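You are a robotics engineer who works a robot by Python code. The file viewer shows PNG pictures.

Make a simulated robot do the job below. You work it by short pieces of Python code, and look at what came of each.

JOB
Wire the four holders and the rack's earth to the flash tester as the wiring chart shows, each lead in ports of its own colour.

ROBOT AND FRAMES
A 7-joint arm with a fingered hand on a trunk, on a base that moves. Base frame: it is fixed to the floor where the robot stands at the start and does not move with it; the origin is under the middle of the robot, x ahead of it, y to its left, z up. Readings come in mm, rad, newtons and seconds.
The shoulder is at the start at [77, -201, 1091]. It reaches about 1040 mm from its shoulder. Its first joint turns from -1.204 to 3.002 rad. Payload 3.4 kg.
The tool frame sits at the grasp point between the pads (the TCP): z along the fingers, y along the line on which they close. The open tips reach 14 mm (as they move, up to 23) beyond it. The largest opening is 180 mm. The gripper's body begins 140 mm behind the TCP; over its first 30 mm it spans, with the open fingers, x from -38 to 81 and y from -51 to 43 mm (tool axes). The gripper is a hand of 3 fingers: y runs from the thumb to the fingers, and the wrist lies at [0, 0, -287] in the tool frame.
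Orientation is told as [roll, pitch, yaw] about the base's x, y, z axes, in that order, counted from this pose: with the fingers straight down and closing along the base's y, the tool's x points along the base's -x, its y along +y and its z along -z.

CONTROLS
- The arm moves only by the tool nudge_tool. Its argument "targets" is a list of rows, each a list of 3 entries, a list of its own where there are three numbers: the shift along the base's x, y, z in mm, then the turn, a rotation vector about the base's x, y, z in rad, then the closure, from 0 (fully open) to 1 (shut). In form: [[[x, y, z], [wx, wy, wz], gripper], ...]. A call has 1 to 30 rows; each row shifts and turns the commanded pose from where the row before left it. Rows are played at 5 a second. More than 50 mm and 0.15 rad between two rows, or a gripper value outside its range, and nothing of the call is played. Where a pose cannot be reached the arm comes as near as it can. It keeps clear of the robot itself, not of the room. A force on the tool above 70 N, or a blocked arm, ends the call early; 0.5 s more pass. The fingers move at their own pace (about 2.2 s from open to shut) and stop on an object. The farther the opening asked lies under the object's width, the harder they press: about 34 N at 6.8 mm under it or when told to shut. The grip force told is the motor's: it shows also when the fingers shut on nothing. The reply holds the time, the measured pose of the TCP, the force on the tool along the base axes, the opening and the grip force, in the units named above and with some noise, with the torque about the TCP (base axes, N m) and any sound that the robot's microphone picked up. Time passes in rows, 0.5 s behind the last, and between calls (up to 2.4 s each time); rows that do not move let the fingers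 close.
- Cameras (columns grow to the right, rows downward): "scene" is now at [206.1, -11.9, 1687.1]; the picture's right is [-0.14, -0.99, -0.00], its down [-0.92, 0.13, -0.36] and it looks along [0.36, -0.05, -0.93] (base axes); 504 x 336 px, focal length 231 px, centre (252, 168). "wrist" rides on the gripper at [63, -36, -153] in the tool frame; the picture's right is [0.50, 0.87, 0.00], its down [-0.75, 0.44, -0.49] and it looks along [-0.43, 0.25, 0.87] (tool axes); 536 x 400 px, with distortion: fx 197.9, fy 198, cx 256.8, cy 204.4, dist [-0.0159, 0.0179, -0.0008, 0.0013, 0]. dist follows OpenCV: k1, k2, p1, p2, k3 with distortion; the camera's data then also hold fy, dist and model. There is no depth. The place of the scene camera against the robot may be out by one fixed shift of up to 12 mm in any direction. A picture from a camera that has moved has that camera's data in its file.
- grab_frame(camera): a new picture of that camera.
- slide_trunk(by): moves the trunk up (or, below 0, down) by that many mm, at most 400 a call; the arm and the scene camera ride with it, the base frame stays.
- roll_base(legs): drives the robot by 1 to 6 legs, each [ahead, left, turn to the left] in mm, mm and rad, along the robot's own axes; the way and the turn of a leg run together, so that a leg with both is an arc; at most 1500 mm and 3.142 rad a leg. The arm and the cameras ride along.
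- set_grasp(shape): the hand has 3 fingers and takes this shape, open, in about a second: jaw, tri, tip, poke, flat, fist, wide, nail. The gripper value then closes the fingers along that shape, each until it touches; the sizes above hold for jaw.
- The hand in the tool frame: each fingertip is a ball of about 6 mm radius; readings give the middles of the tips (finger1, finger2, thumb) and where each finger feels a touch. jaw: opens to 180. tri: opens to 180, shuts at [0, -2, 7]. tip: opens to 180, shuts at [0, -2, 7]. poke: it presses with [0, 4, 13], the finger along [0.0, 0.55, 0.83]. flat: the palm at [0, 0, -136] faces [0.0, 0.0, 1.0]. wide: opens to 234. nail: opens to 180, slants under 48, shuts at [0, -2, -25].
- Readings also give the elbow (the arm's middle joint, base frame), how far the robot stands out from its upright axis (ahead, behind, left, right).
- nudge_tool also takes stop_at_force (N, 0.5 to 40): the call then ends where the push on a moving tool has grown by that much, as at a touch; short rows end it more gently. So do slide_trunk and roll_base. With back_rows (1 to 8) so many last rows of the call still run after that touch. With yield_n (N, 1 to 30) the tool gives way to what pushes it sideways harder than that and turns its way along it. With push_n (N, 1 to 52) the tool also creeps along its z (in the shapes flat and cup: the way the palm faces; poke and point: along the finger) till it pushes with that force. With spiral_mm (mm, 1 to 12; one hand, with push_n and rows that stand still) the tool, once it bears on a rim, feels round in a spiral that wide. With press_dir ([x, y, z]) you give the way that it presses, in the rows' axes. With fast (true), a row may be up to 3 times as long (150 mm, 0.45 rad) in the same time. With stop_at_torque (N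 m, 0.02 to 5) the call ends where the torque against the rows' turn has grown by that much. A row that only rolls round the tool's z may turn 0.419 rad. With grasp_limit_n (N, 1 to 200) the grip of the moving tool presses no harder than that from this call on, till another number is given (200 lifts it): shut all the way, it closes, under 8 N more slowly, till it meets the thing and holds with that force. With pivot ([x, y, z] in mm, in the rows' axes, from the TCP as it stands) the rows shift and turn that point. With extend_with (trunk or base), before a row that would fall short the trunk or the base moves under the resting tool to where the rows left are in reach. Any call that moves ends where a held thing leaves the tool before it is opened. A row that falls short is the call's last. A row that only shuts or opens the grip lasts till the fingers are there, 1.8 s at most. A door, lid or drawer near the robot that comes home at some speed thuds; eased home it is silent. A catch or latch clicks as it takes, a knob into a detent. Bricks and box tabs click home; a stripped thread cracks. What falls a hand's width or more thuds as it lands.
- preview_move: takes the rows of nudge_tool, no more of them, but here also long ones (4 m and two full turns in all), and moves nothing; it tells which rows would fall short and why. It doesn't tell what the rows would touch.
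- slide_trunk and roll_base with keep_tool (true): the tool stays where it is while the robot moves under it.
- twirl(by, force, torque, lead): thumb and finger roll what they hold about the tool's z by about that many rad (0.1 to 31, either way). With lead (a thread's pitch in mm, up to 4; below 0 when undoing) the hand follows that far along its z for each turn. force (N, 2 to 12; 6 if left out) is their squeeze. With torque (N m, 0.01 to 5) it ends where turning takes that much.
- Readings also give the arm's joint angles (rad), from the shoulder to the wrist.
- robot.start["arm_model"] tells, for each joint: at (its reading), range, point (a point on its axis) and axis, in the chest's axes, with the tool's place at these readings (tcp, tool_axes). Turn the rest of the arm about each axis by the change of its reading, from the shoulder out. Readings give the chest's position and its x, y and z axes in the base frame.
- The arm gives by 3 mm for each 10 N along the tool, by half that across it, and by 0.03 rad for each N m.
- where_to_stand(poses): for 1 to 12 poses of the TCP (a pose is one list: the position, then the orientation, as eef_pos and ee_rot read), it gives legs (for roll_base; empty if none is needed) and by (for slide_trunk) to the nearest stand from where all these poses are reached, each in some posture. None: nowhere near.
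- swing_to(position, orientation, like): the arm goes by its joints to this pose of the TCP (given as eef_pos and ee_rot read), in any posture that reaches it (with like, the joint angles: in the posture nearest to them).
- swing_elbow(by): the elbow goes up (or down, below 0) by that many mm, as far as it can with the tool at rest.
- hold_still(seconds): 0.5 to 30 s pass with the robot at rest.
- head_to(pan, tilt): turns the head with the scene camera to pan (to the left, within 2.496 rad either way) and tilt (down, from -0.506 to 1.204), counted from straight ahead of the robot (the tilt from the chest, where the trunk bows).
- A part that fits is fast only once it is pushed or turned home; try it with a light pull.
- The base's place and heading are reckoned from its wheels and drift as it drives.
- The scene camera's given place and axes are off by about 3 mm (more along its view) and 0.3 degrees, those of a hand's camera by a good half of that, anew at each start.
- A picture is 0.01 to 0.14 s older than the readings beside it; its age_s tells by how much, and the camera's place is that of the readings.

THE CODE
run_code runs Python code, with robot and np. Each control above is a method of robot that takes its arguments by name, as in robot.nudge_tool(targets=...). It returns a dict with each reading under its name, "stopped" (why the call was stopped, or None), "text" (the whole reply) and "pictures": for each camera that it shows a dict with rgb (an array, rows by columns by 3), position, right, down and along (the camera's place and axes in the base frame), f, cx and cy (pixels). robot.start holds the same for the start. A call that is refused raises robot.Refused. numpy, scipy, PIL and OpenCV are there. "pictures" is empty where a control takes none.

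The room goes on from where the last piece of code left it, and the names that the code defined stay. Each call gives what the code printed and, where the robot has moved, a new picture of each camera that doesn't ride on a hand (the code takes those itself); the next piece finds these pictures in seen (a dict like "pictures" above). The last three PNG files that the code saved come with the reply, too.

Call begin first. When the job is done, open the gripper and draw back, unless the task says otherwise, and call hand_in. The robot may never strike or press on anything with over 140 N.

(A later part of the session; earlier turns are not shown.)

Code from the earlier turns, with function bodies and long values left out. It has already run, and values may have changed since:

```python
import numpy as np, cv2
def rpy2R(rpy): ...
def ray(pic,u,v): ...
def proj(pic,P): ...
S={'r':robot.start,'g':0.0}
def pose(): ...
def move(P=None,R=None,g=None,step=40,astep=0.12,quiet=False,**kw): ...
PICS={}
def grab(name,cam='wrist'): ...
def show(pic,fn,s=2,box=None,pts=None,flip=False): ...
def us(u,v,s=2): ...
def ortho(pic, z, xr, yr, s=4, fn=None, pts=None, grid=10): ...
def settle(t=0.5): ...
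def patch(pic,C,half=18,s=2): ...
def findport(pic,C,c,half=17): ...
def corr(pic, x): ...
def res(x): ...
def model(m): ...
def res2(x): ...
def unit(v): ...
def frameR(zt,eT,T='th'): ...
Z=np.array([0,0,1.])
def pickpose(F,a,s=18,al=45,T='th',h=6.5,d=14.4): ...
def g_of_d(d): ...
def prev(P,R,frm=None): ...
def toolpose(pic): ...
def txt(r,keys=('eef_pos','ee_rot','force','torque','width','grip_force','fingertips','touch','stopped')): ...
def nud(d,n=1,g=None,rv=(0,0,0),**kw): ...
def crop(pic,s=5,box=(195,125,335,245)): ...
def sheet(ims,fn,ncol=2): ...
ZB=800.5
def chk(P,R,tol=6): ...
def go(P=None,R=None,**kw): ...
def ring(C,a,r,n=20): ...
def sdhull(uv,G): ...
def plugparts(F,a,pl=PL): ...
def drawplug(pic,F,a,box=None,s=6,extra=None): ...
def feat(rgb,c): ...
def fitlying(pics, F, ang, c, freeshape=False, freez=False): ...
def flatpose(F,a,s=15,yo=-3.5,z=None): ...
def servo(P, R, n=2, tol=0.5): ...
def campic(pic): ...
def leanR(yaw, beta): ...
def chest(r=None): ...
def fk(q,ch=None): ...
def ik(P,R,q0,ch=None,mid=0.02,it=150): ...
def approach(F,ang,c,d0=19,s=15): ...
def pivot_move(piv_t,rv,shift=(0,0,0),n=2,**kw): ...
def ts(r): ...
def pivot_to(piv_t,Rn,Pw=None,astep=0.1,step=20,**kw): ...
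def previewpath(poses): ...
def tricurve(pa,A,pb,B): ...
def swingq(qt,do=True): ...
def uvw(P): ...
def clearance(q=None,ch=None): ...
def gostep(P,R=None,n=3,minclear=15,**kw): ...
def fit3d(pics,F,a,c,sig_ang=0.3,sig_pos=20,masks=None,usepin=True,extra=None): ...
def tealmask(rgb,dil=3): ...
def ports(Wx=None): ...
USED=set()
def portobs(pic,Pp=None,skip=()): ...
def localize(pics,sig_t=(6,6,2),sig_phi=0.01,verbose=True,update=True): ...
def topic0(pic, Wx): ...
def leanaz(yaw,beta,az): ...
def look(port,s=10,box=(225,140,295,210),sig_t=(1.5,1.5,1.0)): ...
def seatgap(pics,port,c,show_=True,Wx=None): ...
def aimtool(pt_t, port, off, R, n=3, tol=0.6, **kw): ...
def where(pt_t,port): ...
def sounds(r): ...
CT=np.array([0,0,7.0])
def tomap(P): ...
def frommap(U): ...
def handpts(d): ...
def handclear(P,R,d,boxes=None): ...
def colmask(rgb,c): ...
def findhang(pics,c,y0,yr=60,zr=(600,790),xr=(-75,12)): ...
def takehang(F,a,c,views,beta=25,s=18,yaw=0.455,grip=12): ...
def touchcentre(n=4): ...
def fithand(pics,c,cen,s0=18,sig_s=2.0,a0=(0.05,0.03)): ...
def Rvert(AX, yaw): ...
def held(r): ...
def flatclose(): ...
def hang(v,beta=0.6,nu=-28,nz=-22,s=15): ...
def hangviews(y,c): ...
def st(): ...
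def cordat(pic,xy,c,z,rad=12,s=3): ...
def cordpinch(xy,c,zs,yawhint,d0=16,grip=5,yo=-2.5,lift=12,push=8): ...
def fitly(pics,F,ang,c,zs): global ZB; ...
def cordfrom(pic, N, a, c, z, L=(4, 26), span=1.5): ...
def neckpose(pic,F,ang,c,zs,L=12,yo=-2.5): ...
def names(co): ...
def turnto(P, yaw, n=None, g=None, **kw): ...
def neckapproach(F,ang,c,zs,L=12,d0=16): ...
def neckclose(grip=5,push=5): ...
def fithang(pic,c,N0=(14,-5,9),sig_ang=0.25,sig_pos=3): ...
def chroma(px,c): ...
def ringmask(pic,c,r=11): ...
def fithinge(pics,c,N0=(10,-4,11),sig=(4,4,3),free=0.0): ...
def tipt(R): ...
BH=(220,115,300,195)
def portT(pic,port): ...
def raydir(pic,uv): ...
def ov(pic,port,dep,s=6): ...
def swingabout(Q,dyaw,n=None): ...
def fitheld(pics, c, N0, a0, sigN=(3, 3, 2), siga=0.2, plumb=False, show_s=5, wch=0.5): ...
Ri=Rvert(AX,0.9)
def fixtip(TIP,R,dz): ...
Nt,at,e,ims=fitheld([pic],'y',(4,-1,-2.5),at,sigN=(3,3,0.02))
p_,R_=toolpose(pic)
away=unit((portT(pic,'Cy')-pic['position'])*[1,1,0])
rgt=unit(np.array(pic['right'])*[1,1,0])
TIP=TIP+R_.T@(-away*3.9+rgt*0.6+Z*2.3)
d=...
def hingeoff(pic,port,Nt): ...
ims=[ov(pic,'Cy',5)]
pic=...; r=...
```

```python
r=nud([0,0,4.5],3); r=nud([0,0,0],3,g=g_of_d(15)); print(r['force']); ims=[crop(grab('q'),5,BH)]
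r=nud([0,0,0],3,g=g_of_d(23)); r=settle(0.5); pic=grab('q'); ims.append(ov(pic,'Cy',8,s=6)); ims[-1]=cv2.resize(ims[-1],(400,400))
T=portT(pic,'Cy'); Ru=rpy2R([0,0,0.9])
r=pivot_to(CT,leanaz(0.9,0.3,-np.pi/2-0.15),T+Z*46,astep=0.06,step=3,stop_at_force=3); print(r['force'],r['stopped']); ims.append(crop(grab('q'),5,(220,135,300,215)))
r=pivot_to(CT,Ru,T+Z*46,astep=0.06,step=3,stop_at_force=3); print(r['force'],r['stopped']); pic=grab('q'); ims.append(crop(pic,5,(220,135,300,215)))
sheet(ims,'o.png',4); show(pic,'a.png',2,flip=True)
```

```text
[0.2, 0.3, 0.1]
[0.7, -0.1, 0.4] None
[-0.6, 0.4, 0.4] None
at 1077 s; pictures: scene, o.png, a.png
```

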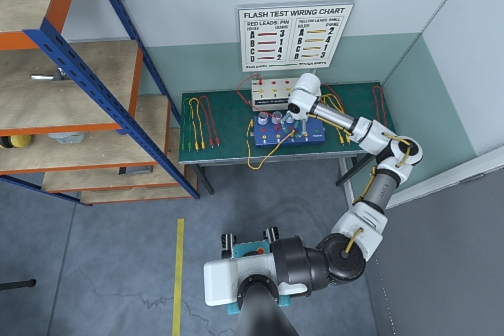

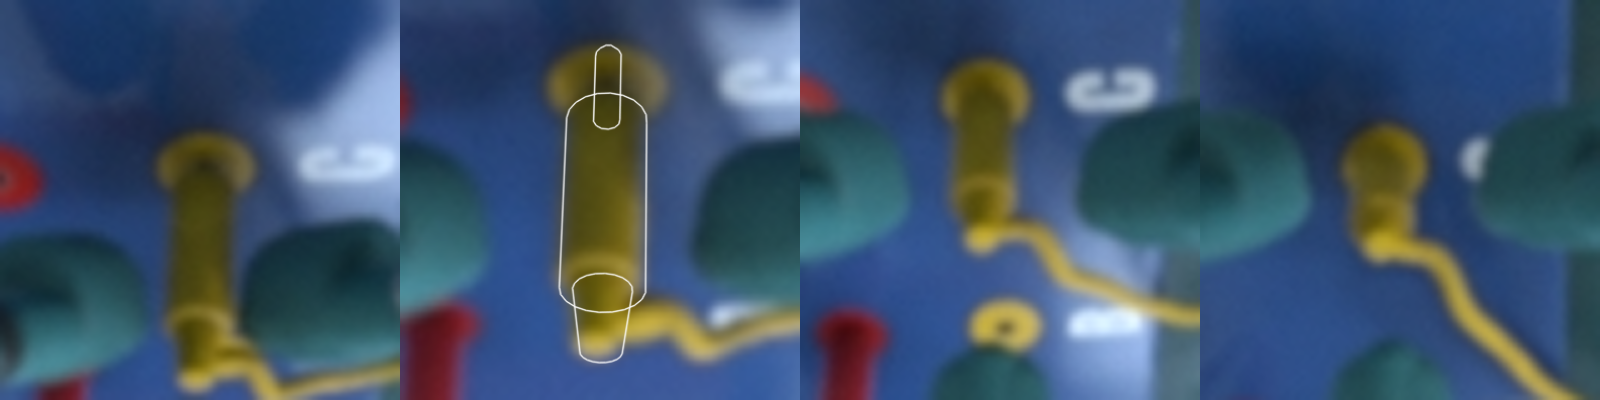

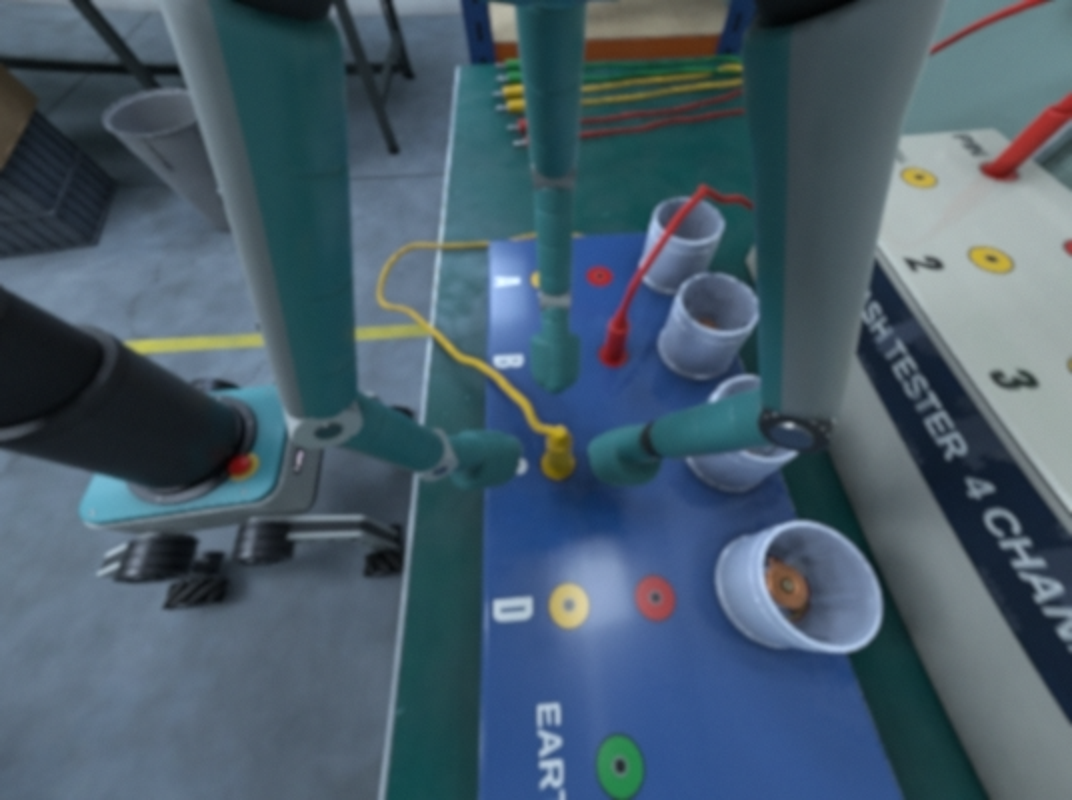

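```python
CG=np.array([-0.4,0.0,6.3])
def pushhome(port,fmax=15,nmax=12):
    r=settle(0.6); d0,pic=where(CG,port); log=[]; print('start',d0.round(1),r['force'])
    for i in range(nmax):
        f=np.array(r['force']); sh=np.clip(f[:2]*0.5,-1.5,1.5)*(np.abs(f[:2])>0.7)
        r=nud([*sh,-2.5],3,stop_at_force=7); snd=sounds(r); r=settle(0.6); d,pic=where(CG,port); print(i,d.round(1),r['force'],r['width'],snd or ''); log.append([d[2],r['force'][2]])
        if r['force'][2]>fmax or np.hypot(*r['force'][:2])>5 or d[2]<12: break
    return r,d0,d,pic
def regrip(port,h,R=None,grip=13):
    R=pose()[1] if R is None else R
    nud([0,0,0],1,g=g_of_d(20))
    d,pic=aimtool(CG,port,Z*h,R,n=4,tol=0.6); print('aim',d.round(1)); ims=[crop(pic,5,(220,140,300,220))]
    nud([0,0,0],2,g=g_of_d(15)); r=nud([0,0,0],3,g=1.0,grasp_limit_n=5); r=nud([0,0,0],3,g=1.0,grasp_limit_n=grip); ts(r); ims.append(crop(grab('q'),5,(220,140,300,220)))
    return r,ims
r,ims=regrip('Cy',25)
if 8<r['width']<14 and all(t is not None for t in r['touch']):
    r,d0,d,pic=pushhome('Cy'); ims.append(crop(pic,5,(220,140,300,220)))
sheet(ims,'o.png',3)
```

```text
aim [0.  0.  0.2]
F [0.4, -0.2, 0.6] w 8.2 gf 12.5 tips [[8, 5, 7], [-8, 5, 8], [0, -8, 6]] touch [[4.5, 2.7, 7.4], [-5.0, 3.1, 6.9], [-1.0, -5.8, 7.9]] 
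start [ 0.1  0.1 24.5] [0.1, -0.1, 0.3]
0 [ 0.4  0.3 23.6] [0.1, 0.6, 1.9] 8.4 
1 [ 0.5  0.1 23.4] [-0.6, 0.3, 4.1] 8.7 
2 [ 0.3 -0.1 22.7] [-0.4, -0.1, 9.2] 8.8 
3 [ 0.6  0.3 22. ] [-0.5, 0.3, 9.6] 9.9 
4 [ 0.6  0.9 20.6] [-0.2, -1.4, 12.7] 9.9 
5 [ 0.6  0.1 17.4] [-2.1, 0.7, 9.9] 9.3 ['heard: snap']
6 [ 0.2  0.2 16.8] [-0.4, 1.1, 14.7] 9.4 
7 [ 0.2  0.4 16.6] [-0.5, 0.5, 16.8] 9.5
at 1097 s; pictures: scene, o.png
```

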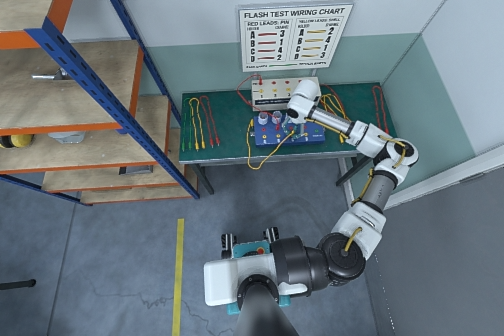

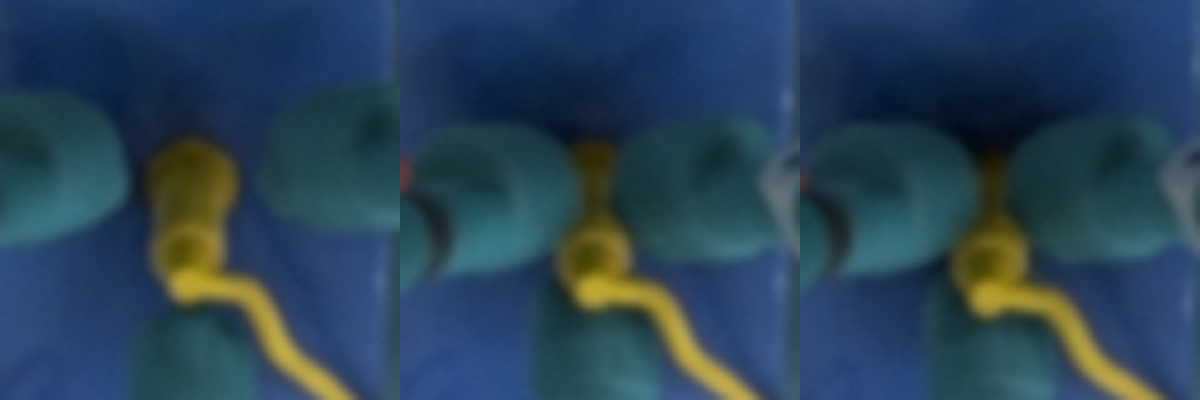

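```python
def pulltest(port,f=3.5):
    r=S['r']; r=nud([0,0,max(r['force'][2],0)*0.6],3); r=settle(0.5); d0,_=where(CG,port); print('unloaded',d0.round(1),r['force'])
    for i in range(6):
        r=nud([0,0,1.8],2); snd=sounds(r); r=settle(0.5); d,_=where(CG,port); print('pull',d.round(1),r['force'],snd or '')
        if r['force'][2]<-f: break
    ok=r['force'][2]<-f*0.8 and d[2]-d0[2]<2.5
    r=nud([0,0,r['force'][2]*0.65],3); return ok
def letgo(up=45):
    r=nud([0,0,0],3,g=g_of_d(19)); r=nud([0,0,14],3,stop_at_force=4); r=nud([0,0,0],2,g=g_of_d(26)); r=nud([0,0,up-14],5,stop_at_force=4); print('let go',r['force'],r['stopped']); return r
ok=pulltest('Cy'); print(ok); USED.add('Cy')
letgo(); pic=grab('q'); show(pic,'b.png',2,flip=True)
```

```text
unloaded [-0.4  0.7 18.3] [1.5, -0.8, 2.1]
pull [-0.8  0.4 18.5] [3.1, 0.1, 0.7] 
pull [-0.6 -0.  18.6] [1.6, 1.1, 0.1] 
pull [-0.9 -0.6 19.2] [0.5, 2.1, -2.2] 
pull [-1.  -0.3 21.9] [1.6, 1.3, -2.3] 
pull [-1.4 -0.3 22. ] [1.5, 0.6, -3.3] 
pull [-1.8 -0.5 27.7] [-0.2, -0.1, -0.1] 
False
let go [-0.7, -0.3, 0.1] None
at 1111 s; pictures: scene, b.png
```

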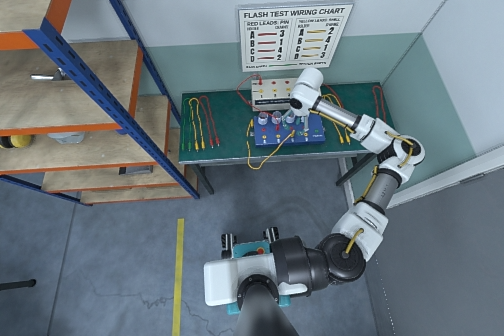

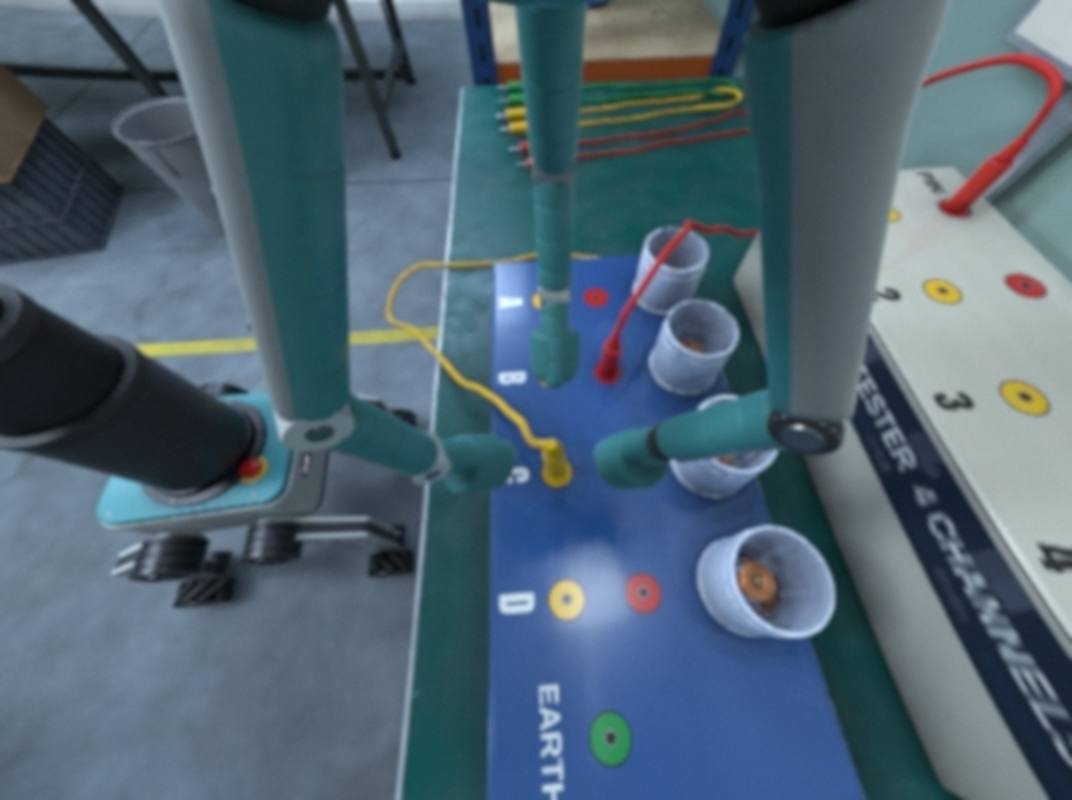

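```python
sheet([ov(pic,'Cy',5),ov(pic,'Cy',14)],'a.png',2)
move(portT(pic,'Cy')+Z*50-pose()[1]@CG,step=8,quiet=True,stop_at_force=4)
r,ims=regrip('Cy',29)
if 7<r['width']<14 and all(t is not None for t in r['touch']):
    r,d0,d,pic=pushhome('Cy'); ims.append(crop(pic,5,(220,140,300,220)))
sheet(ims,'o.png',3)
```

```text
aim [ 0.1 -0.1  0.3]
F [-0.5, -0.5, 2.3] w 14.5 gf 13.9 tips [[8, 5, 6], [-8, 6, 6], [1, -10, 5]] touch [[5.1, 3.8, 6.2], [-5.8, 2.6, 6.3], [0.4, -6.9, 4.3]]
at 1120 s; pictures: scene, a.png, o.png
```

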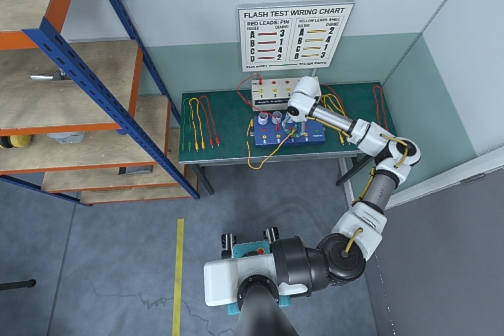

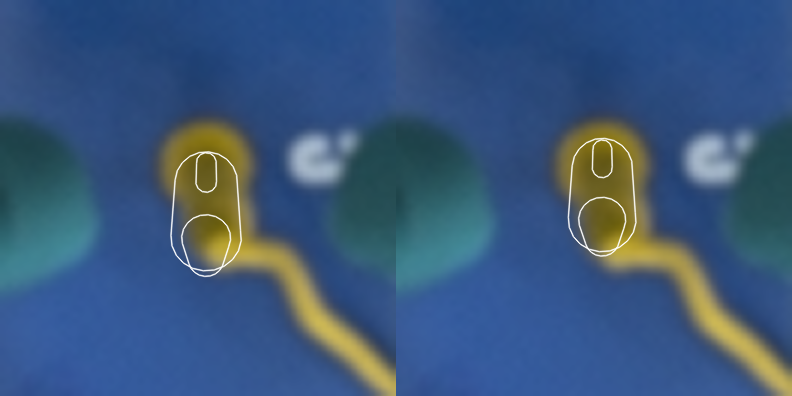

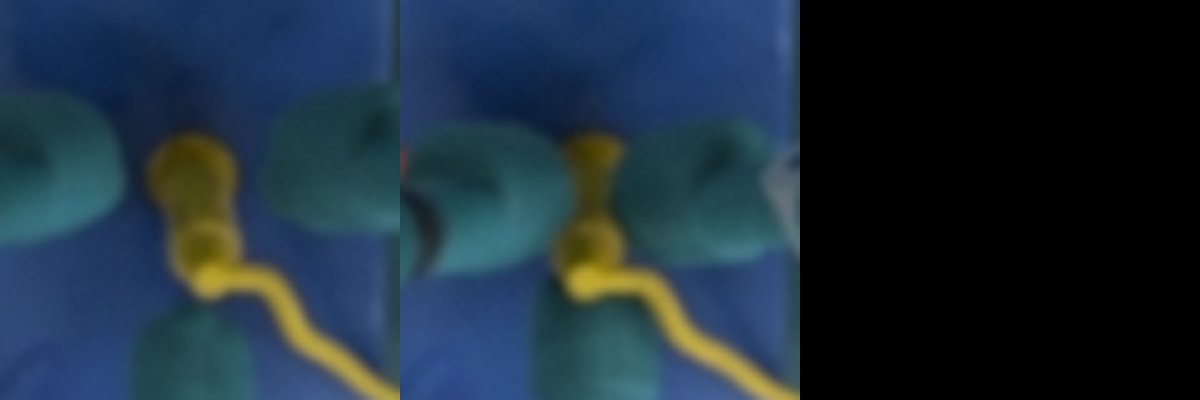

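```python
r,d0,d,pic=pushhome('Cy',nmax=14); sheet([crop(pic,5,(220,140,300,220))],'o.png',1)
```

```text
start [ 0.2  0.1 28.8] [0.0, 0.7, 1.8]
0 [ 0.1 -0.1 26.1] [0.4, 0.5, 4.1] 15.1 
1 [ 0.5  0.7 25. ] [-0.5, 0.4, 6.8] 15.2 
2 [ 0.3  0.6 24. ] [0.4, 0.4, 8.9] 14.9 
3 [ 0.7  0.5 23. ] [-1.5, -0.3, 13.5] 15.0 
4 [ 0.3  1.1 19.1] [-0.1, -0.5, 9.4] 15.0 
5 [ 0.1  1.  18.6] [-0.6, 0.1, 12.7] 15.1 
6 [ 0.1  1.  18.1] [-2.2, 0.5, 18.0] 15.5
at 1130 s; pictures: scene, o.png
```

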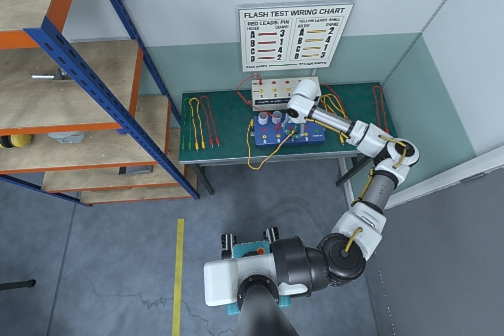

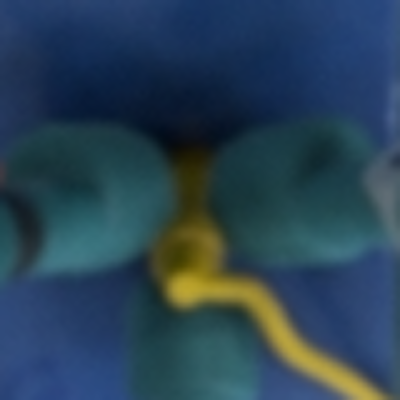

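```python
def unload():
    r=S['r']
    for i in range(3):
        if r['force'][2]<4: break
        r=nud([0,0,(r['force'][2]-2)*0.55],3); r=settle(0.5)
    return r
unload(); letgo(55)
gostep(T+[-20,-70,90],leanaz(0.9,0.5,-np.pi/2),n=1,g=g_of_d(45)); pic=grab('q'); sheet(seatgap([pic],'Cy','y'),'o.png',2)
gostep([480,100,1000],rpy2R([0,0,0.3]),n=2); gostep([520,190,930],rpy2R([0,0,-0.5]),n=1)
p=grab('L'); ortho(p,ZB+5,(380,700),(20,340),3,'a.png',grid=20); show(p,'b.png',2,flip=True)
```

```text
let go [0.3, -0.5, 1.2] None
at 1146 s; pictures: scene, o.png, a.png, b.png
```

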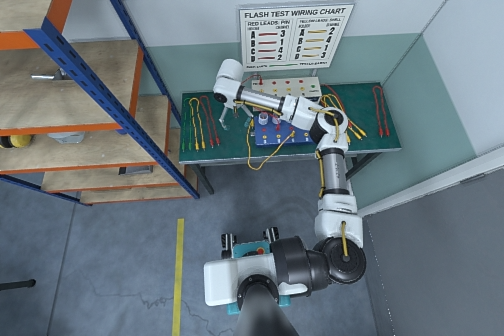

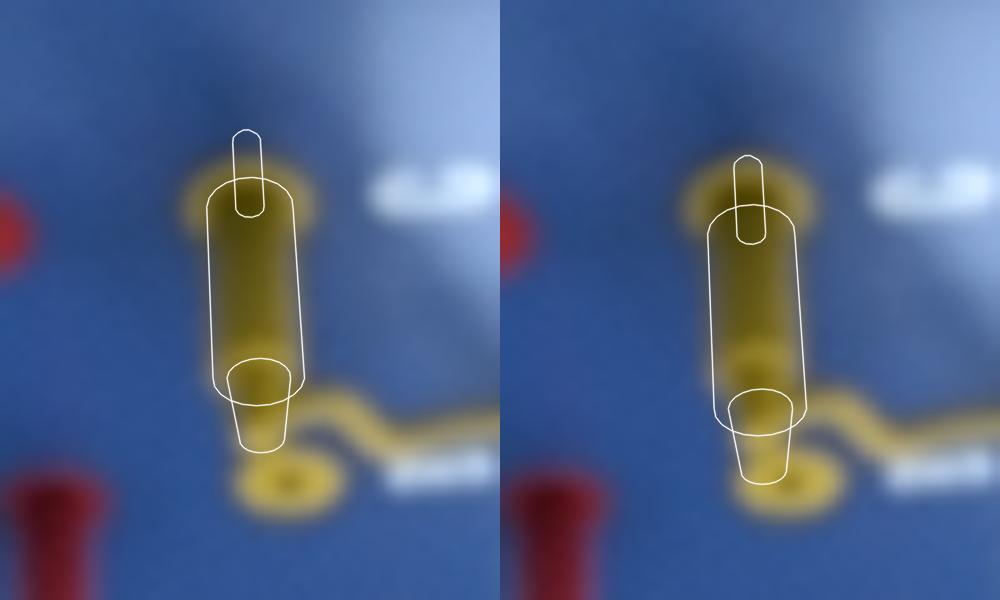

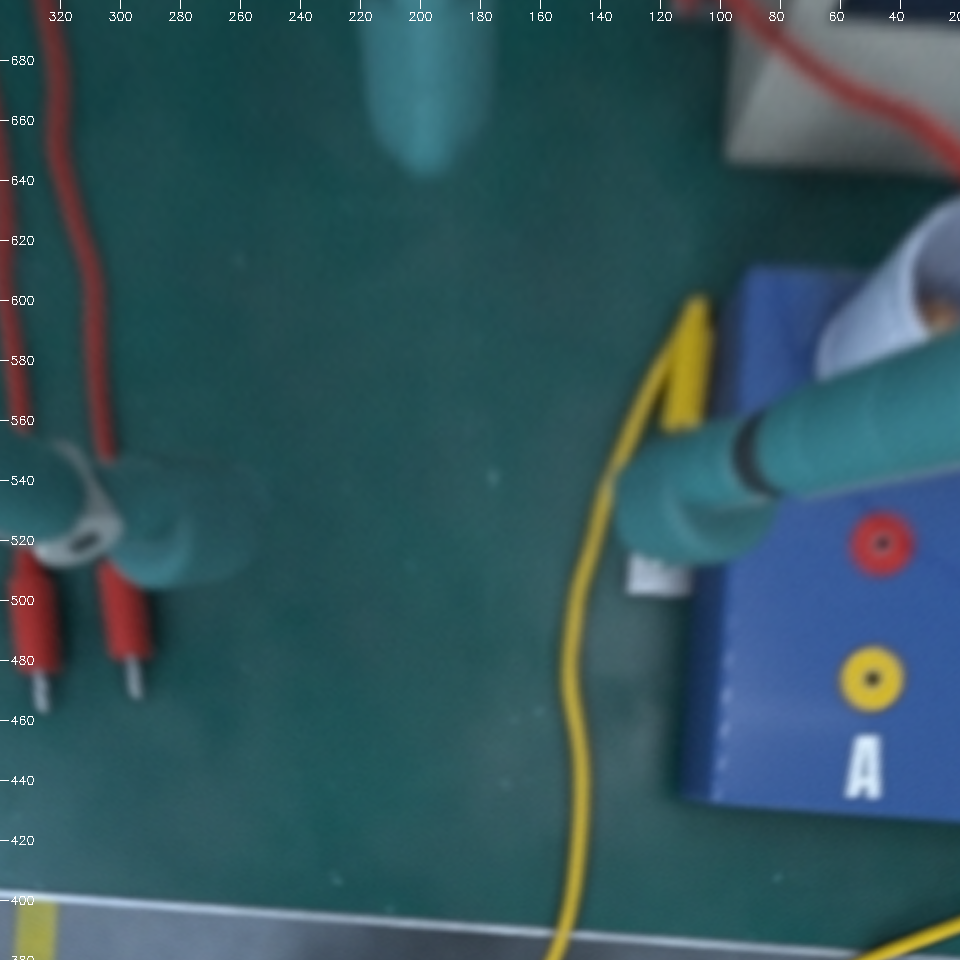

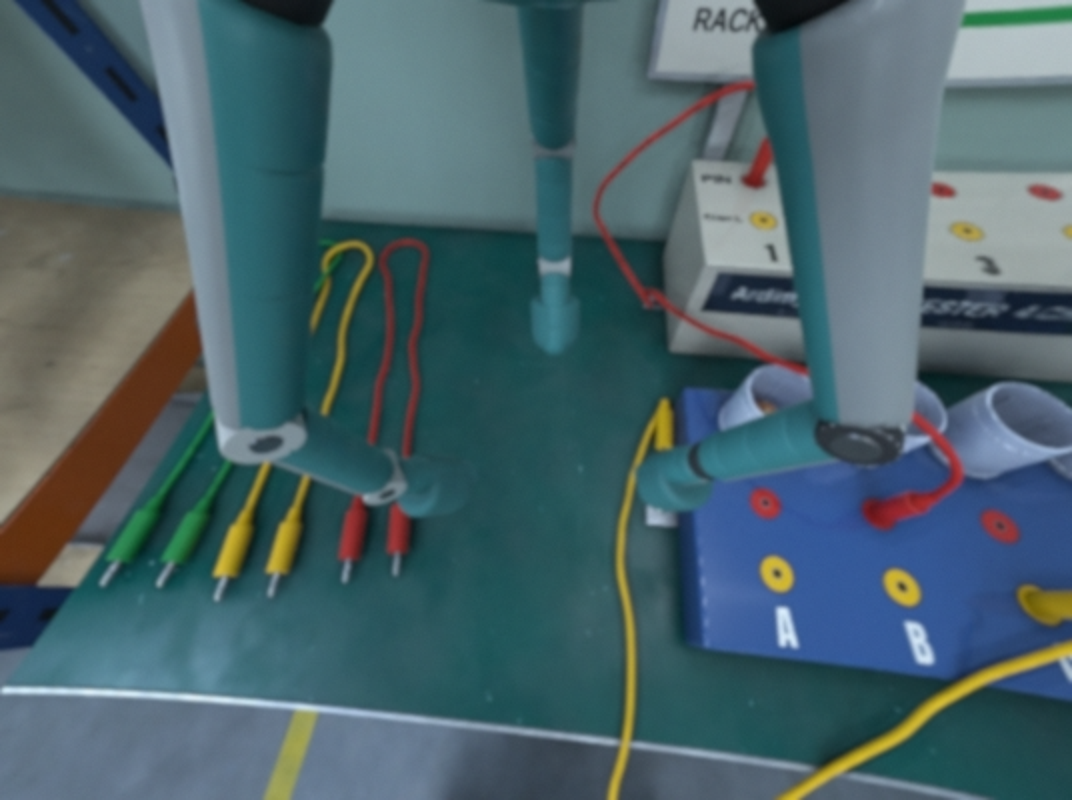

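```python
def sample(pic,Q,c,blur=0.6):
    key=('f',c)
    if key not in pic:
        px=pic['rgb'].astype(np.float32); f=chroma(px,c)/(px.sum(-1)+40); f=np.clip(f,0,None).astype(np.float32)
        if c=='g': f=(np.clip((px[...,1]-px[...,2])/(px.sum(-1)+40)-0.05,0,None)).astype(np.float32)
        pic[key]=cv2.GaussianBlur(f,(0,0),blur)
    uv=proj(pic,Q); from scipy.ndimage import map_coordinates
    return map_coordinates(pic[key],[uv[:,1],uv[:,0]],order=1,mode='constant')
def cord3d(pics,c,q,t,w=25,zr=(802,870),half=6):
    # cord's place in the cross-section through q (xy), square to heading t
    t=unit([t[0],t[1],0]); n=np.cross(Z,t); ss=np.arange(-w,w,0.5); zz=np.arange(zr[0],zr[1],0.5); A,B=np.meshgrid(ss,zz,indexing='ij')
    Q=np.array([q[0],q[1],0])+A.reshape(-1,1)*n+B.reshape(-1,1)*Z; sc=np.ones(len(Q))
    for pic in pics: sc*=np.mean([sample(pic,Q+t*k,c) for k in (-half/3,0,half/3)],0)
    i=np.argmax(sc); m=(sc>0.7*sc[i])&(np.linalg.norm(Q-Q[i],axis=1)<8); return (Q[m]*sc[m,None]).sum(0)/sc[m].sum(),sc[i]**(1/len(pics))
gostep([500,150,915],rpy2R([0,0,0.9]),n=2); p2=grab('L2'); show(p2,'b.png',2,flip=True)
for x_ in (400,420,440,460,480,500,520,540,560): print(x_,*cord3d([p,p2],'y',[x_,145],[1,0]))
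```

```text
400 [400.    149.212 805.758] 0.2366256503724019
420 [420.    146.542 805.09 ] 0.22316381614938266
440 [440.    145.919 805.789] 0.23100314004454137
460 [460.    147.943 805.866] 0.22712874409687067
480 [480.    149.857 806.039] 0.23104131529905392
500 [500.    147.382 806.307] 0.22412505523096007
520 [520.    141.781 805.915] 0.21006765926425613
540 [540.    123.126 853.563] 0.17541537406320792
560 [560.    121.236 827.285] 0.30554747775505536
at 1149 s; pictures: scene, b.png
```

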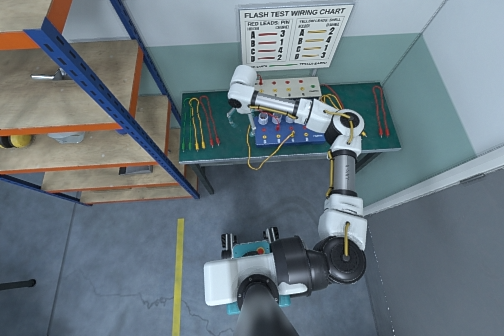

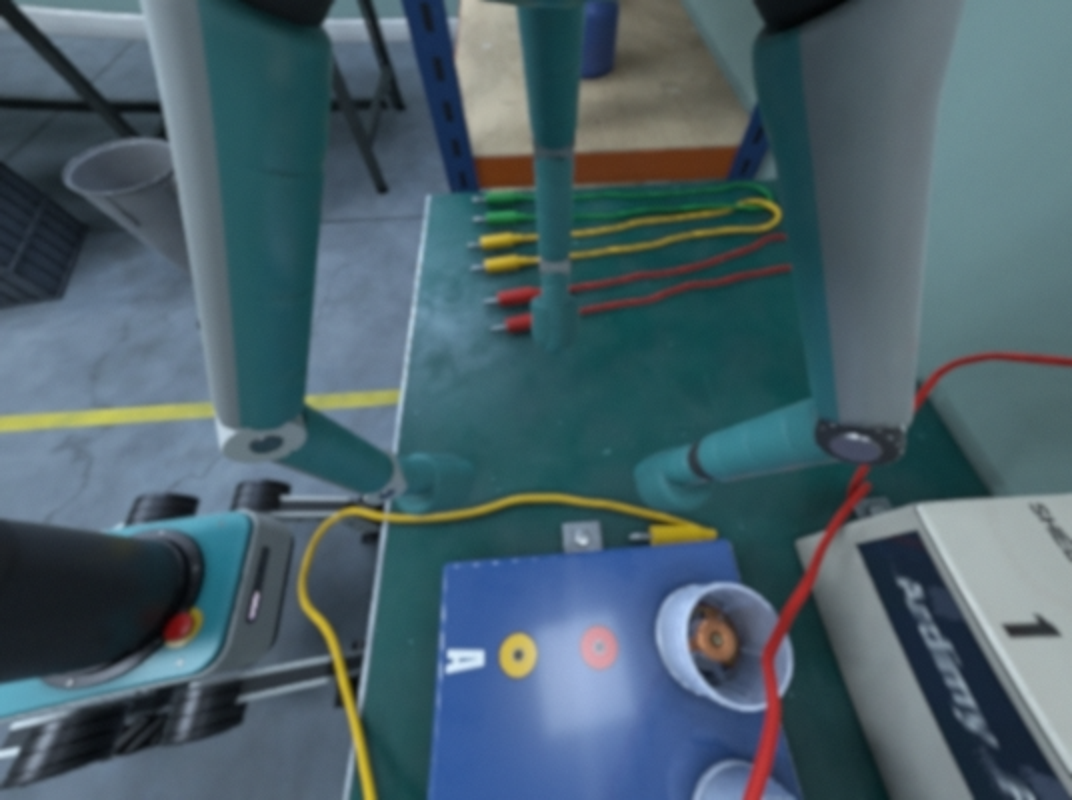

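```python
print(handclear(np.array([482,153,ZB+15]),rpy2R([0,0,0.0]),16))
gostep([484,152,880],rpy2R([0,0,0.0]),n=1,g=g_of_d(26))
r,ims=cordpinch([483,150],'y',ZB+0.0,0.0,push=5,lift=10)
sheet(ims,'o.png',3)
```

```text
(-1.2, 'bench')
cord [483.047 150.523] [-0.996  0.089] [1.314 5.576] 134
cord [482.967 149.6  ] [-0.996  0.087] [1.238 5.665] 128
err [2.1   1.415 5.055]
eef_pos [483.5, 151.1, 816.0] | ee_rot [0.0, -0.002, -0.084] | force [0.1, -0.2, 1.1] | torque [-0.02, -0.02, 0.02] | width 19.0 | grip_force 0.1 | fingertips [[14.6, 8.6, 7.8], [-13.7, 8.1, 7.0], [0.2, -16.1, 7.7]] | touch [None, [-14.2, 8.2, 14.1], None] | stopped stopped in row 11: the force on the tool changed by as much as was asked; the commanded pose now lies on the row's line, as far along as the tool got
F [-0.1, 0.1, 3.9] w 20.9 gf 0.2 tips [[15, 9, 8], [-14, 8, 7], [0, -17, 8]] touch [[14.3, 7.2, 14.2], [-13.9, 8.1, 15.6], None] 
err [ 0.476  0.725 -1.719]
F [-0.9, -0.2, 8.1] w 0.0 gf 0.0 tips [[6, 6, 10], [-9, 6, 8], [0, -5, 9]] touch [[7.8, 3.5, 16.4], None, [0.8, -5.6, 16.1]] 
F [-0.5, -0.2, -0.5] w 0.0 gf 4.9 tips [[6, 6, 8], [-8, 5, 8], [0, -5, 9]] touch None
at 1163 s; pictures: scene, o.png
```

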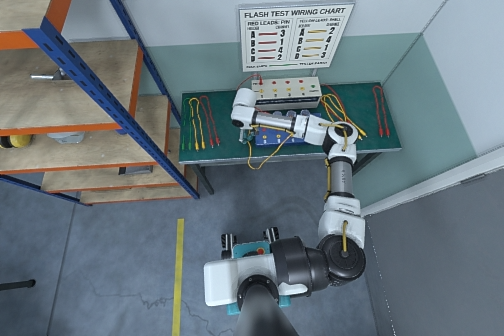

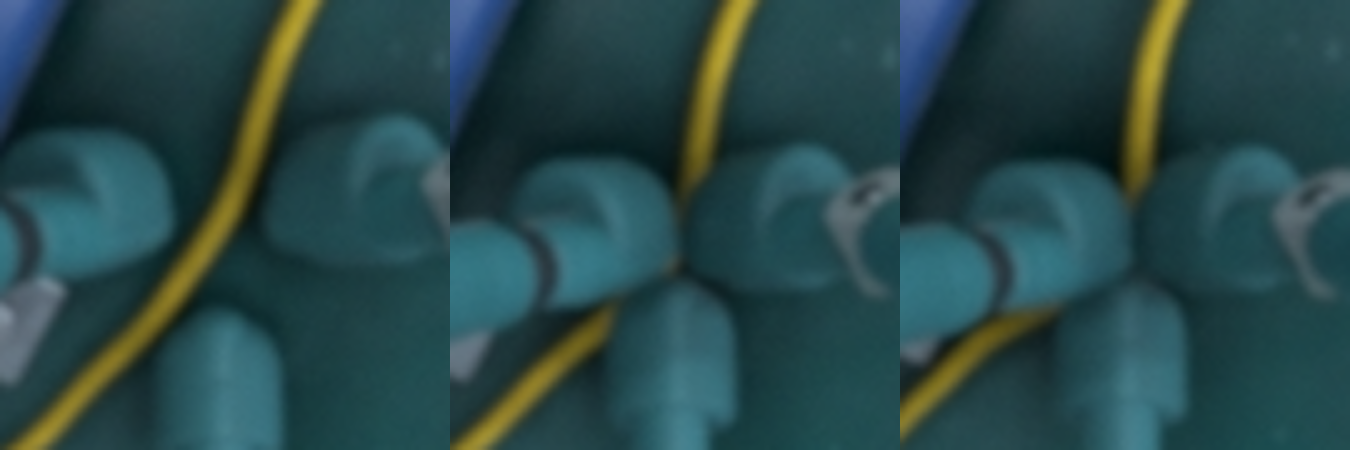

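```python
r=move([505,190,828],rpy2R([0,0,0.3]),step=10,astep=0.08,quiet=True,stop_at_force=3); print(r['force'],r['stopped'])
r=move([555,200,826],rpy2R([0,0,0.8]),step=10,astep=0.08,quiet=True,stop_at_force=3); print(r['force'],r['stopped']); ims=[ortho(grab('q'),ZB+5,(450,750),(60,360),2,grid=20)]
r=move([505,168,822],rpy2R([0,0,0.8]),step=10,quiet=True,stop_at_force=3); print(r['force'],r['stopped']); ims.append(ortho(grab('q'),ZB+5,(450,750),(60,360),2,grid=20))
sheet(ims,'o.png',2); show(grab('q'),'a.png',2,flip=True)
```

```text
[-1.2, 0.8, -0.2] None
[-0.1, -0.2, -0.3] None
[0.2, -0.3, -0.6] None
at 1171 s; pictures: scene, o.png, a.png
```

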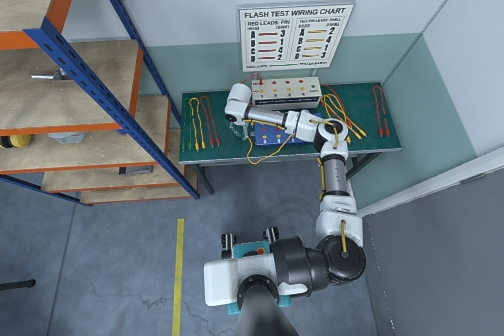

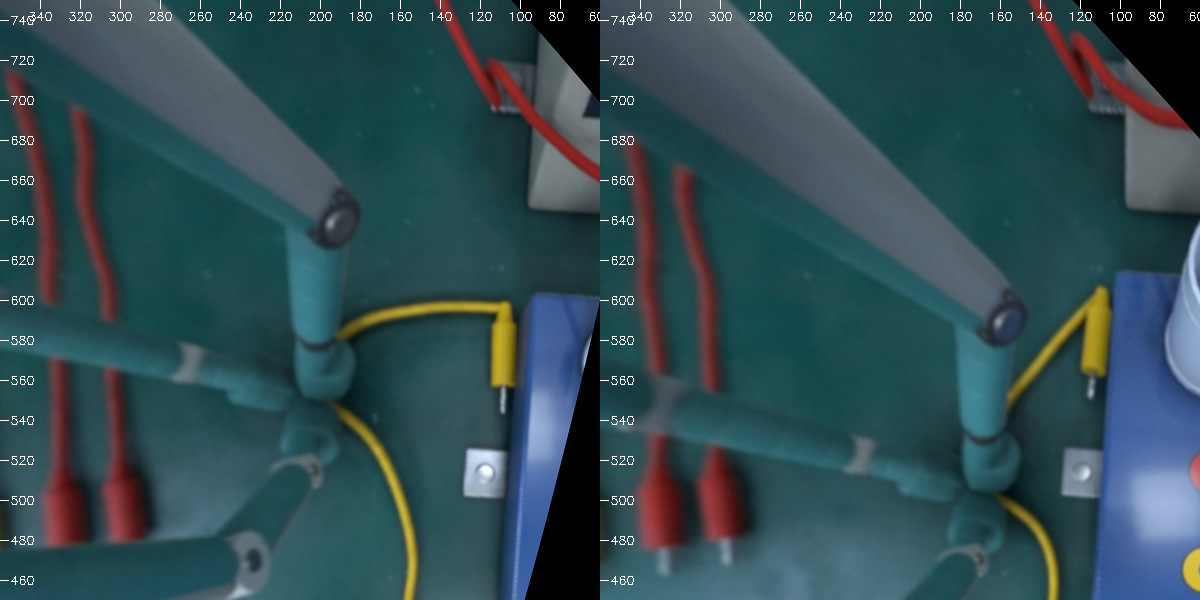

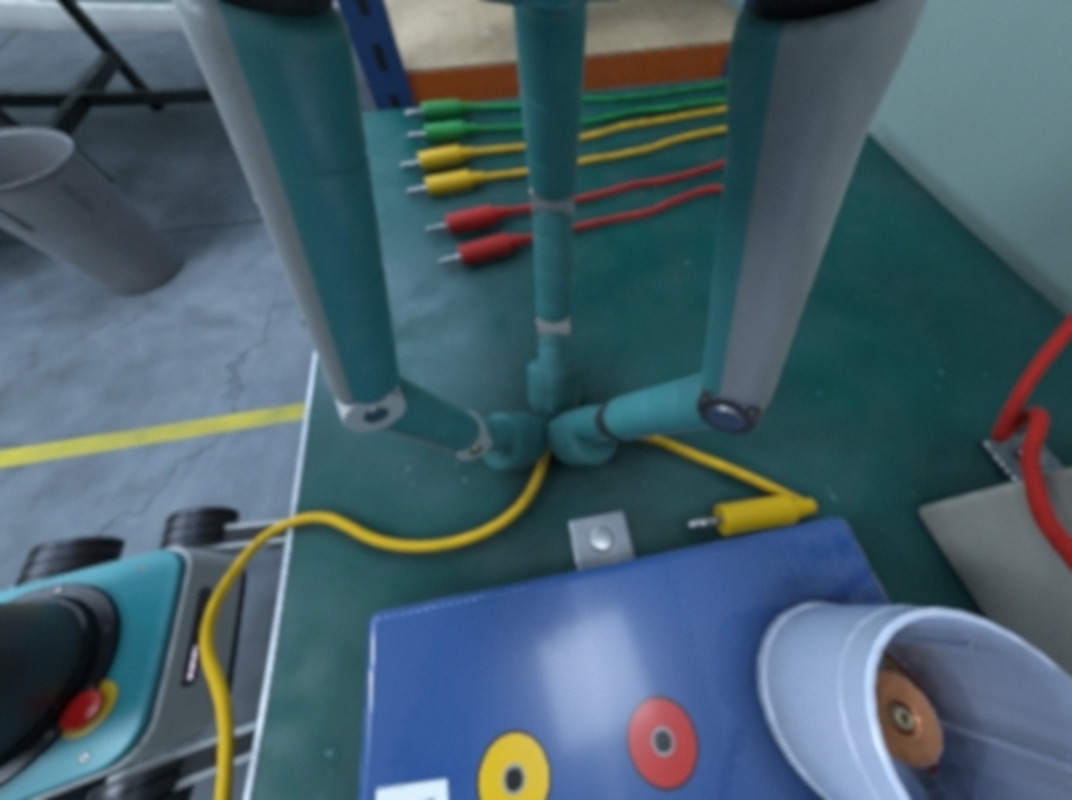

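```python
r=move([560,140,890],rpy2R([0,0,1.0]),step=12,quiet=True,stop_at_force=3); print(r['force'],r['stopped'])
r=move([580,135,985],rpy2R([0,0,1.2]),step=12,quiet=True,stop_at_force=3); print(r['force'],r['stopped'])
r=move([525,235,985],rpy2R([0,0,1.2]),step=10,quiet=True,stop_at_force=3); print(r['force'],r['stopped']); settle(2)
show(grab('q'),'a.png',2,flip=True); show(grab('sc','scene'),'b.png',4,box=(150,60,330,190))
```

```text
[0.1, -0.1, 0.1] None
[-0.2, -0.4, -0.2] None
[0.5, -0.2, 0.0] None
at 1187 s; pictures: scene, a.png, b.png
```

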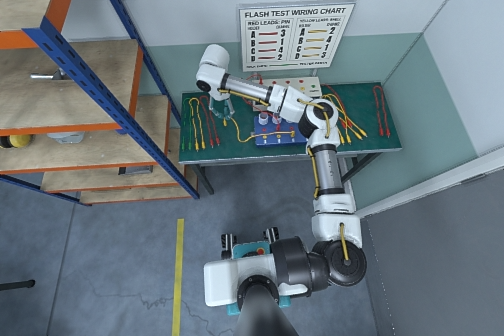

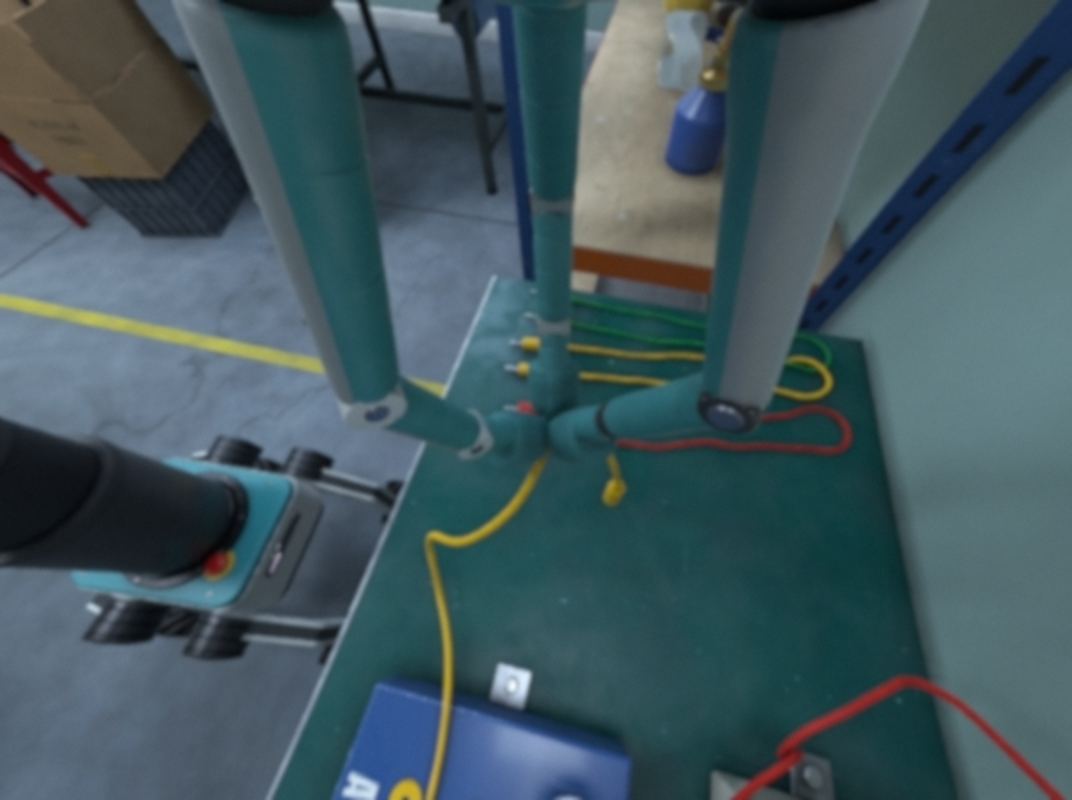

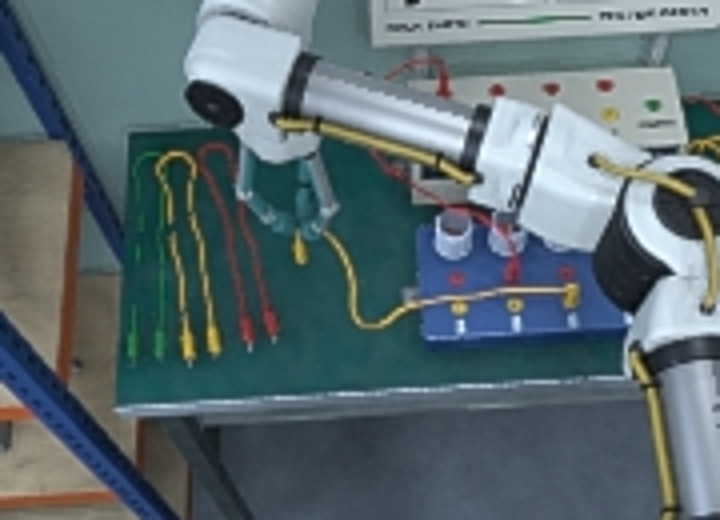

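```python
pw=PICS['q']; ps=PICS['sc']
o1,d1=ray(pw,535-613/2+.25,399-495/2+.25); o2,d2=ray(ps,150+301/4-.5,60+252/4-.5)
A=np.stack([d1,-d2],1); k=np.linalg.lstsq(A,o2-o1,rcond=None)[0]; Q=o1+d1*k[0]; print(Q,o2+d2*k[1])
P,R=pose(); sh=np.array([555-Q[0],258-Q[1],0]); 
r=nud(sh,3); settle(1.5)
r=nud([0,0,-(Q[2]-22-ZB)-4],6); print(pose()[0]); ims=[crop(grab('q'),3,(150,80,350,280))]
r=nud([-3,-30,-18],5); r=nud([-3,-30,-35],6);  ims.append(crop(grab('q'),3,(150,80,350,280)))
r=nud([-5,-40,-40],6); print(pose()[0]);  pic=grab('q'); ims.append(ortho(pic,ZB+5,(420,720),(40,340),2,grid=20))
sheet(ims,'o.png',3)
```

```text
[567.231 242.243 865.983] [563.424 233.394 863.123]
[514.9 251.7 938.6]
[503.3 150.8 844.5]
at 1196 s; pictures: scene, o.png
```

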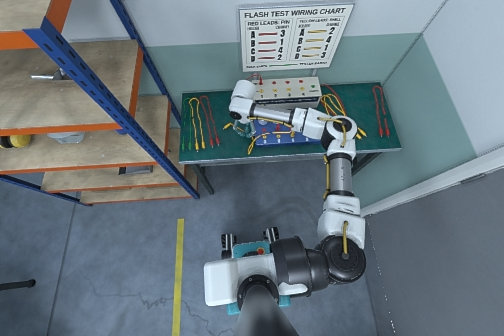

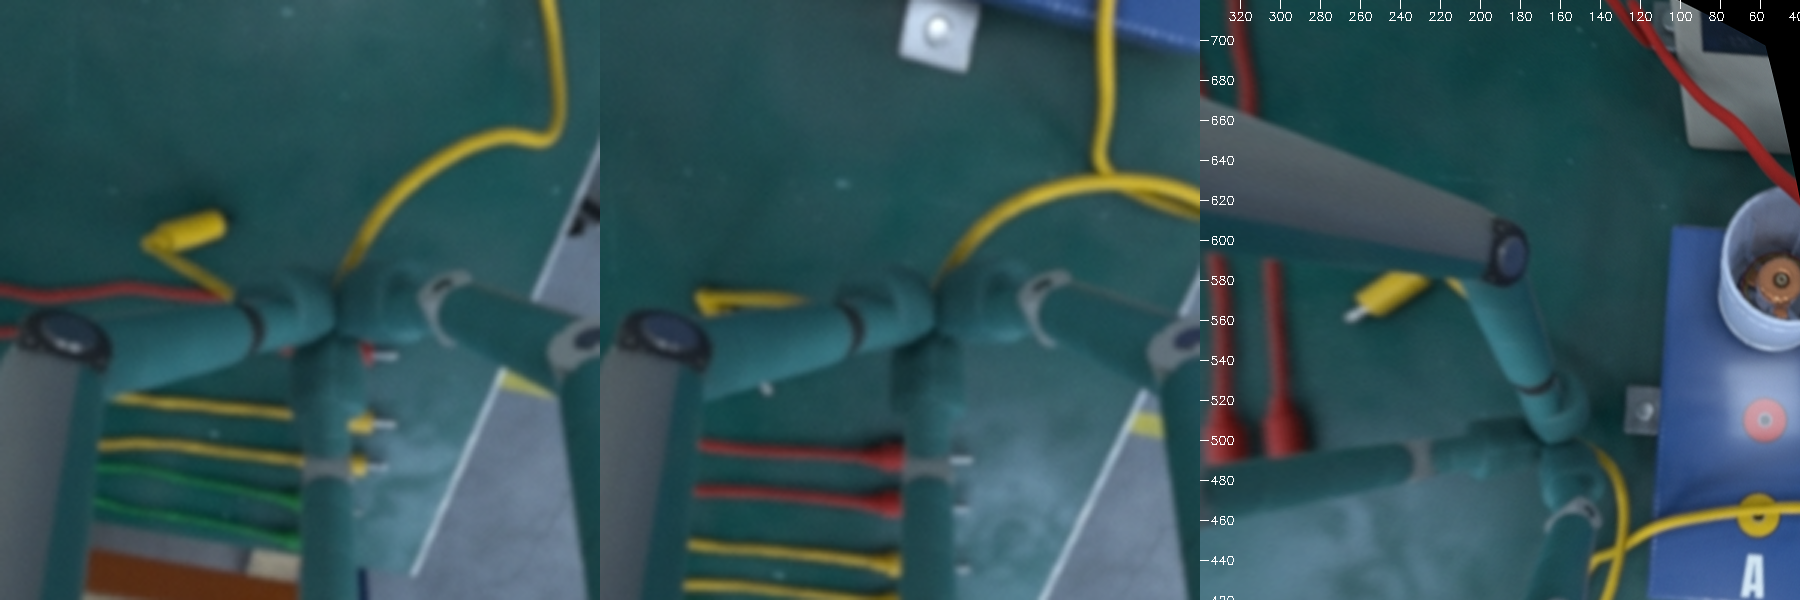

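```python
r=nud([-34,-10,-2],5,stop_at_force=3); print(r['force'])
r=nud([0,0,0],3,g=g_of_d(20)); r=nud([0,5,50],4); 
gostep([540,200,900],rpy2R([0,0,-0.3]),n=2,g=g_of_d(45)); settle(0.5)
p=grab('L'); ortho(p,ZB+5,(380,700),(20,340),3,'a.png',grid=20); show(p,'b.png',2,flip=True)
```

```text
[-0.1, 0.7, -0.1]
at 1205 s; pictures: scene, a.png, b.png
```

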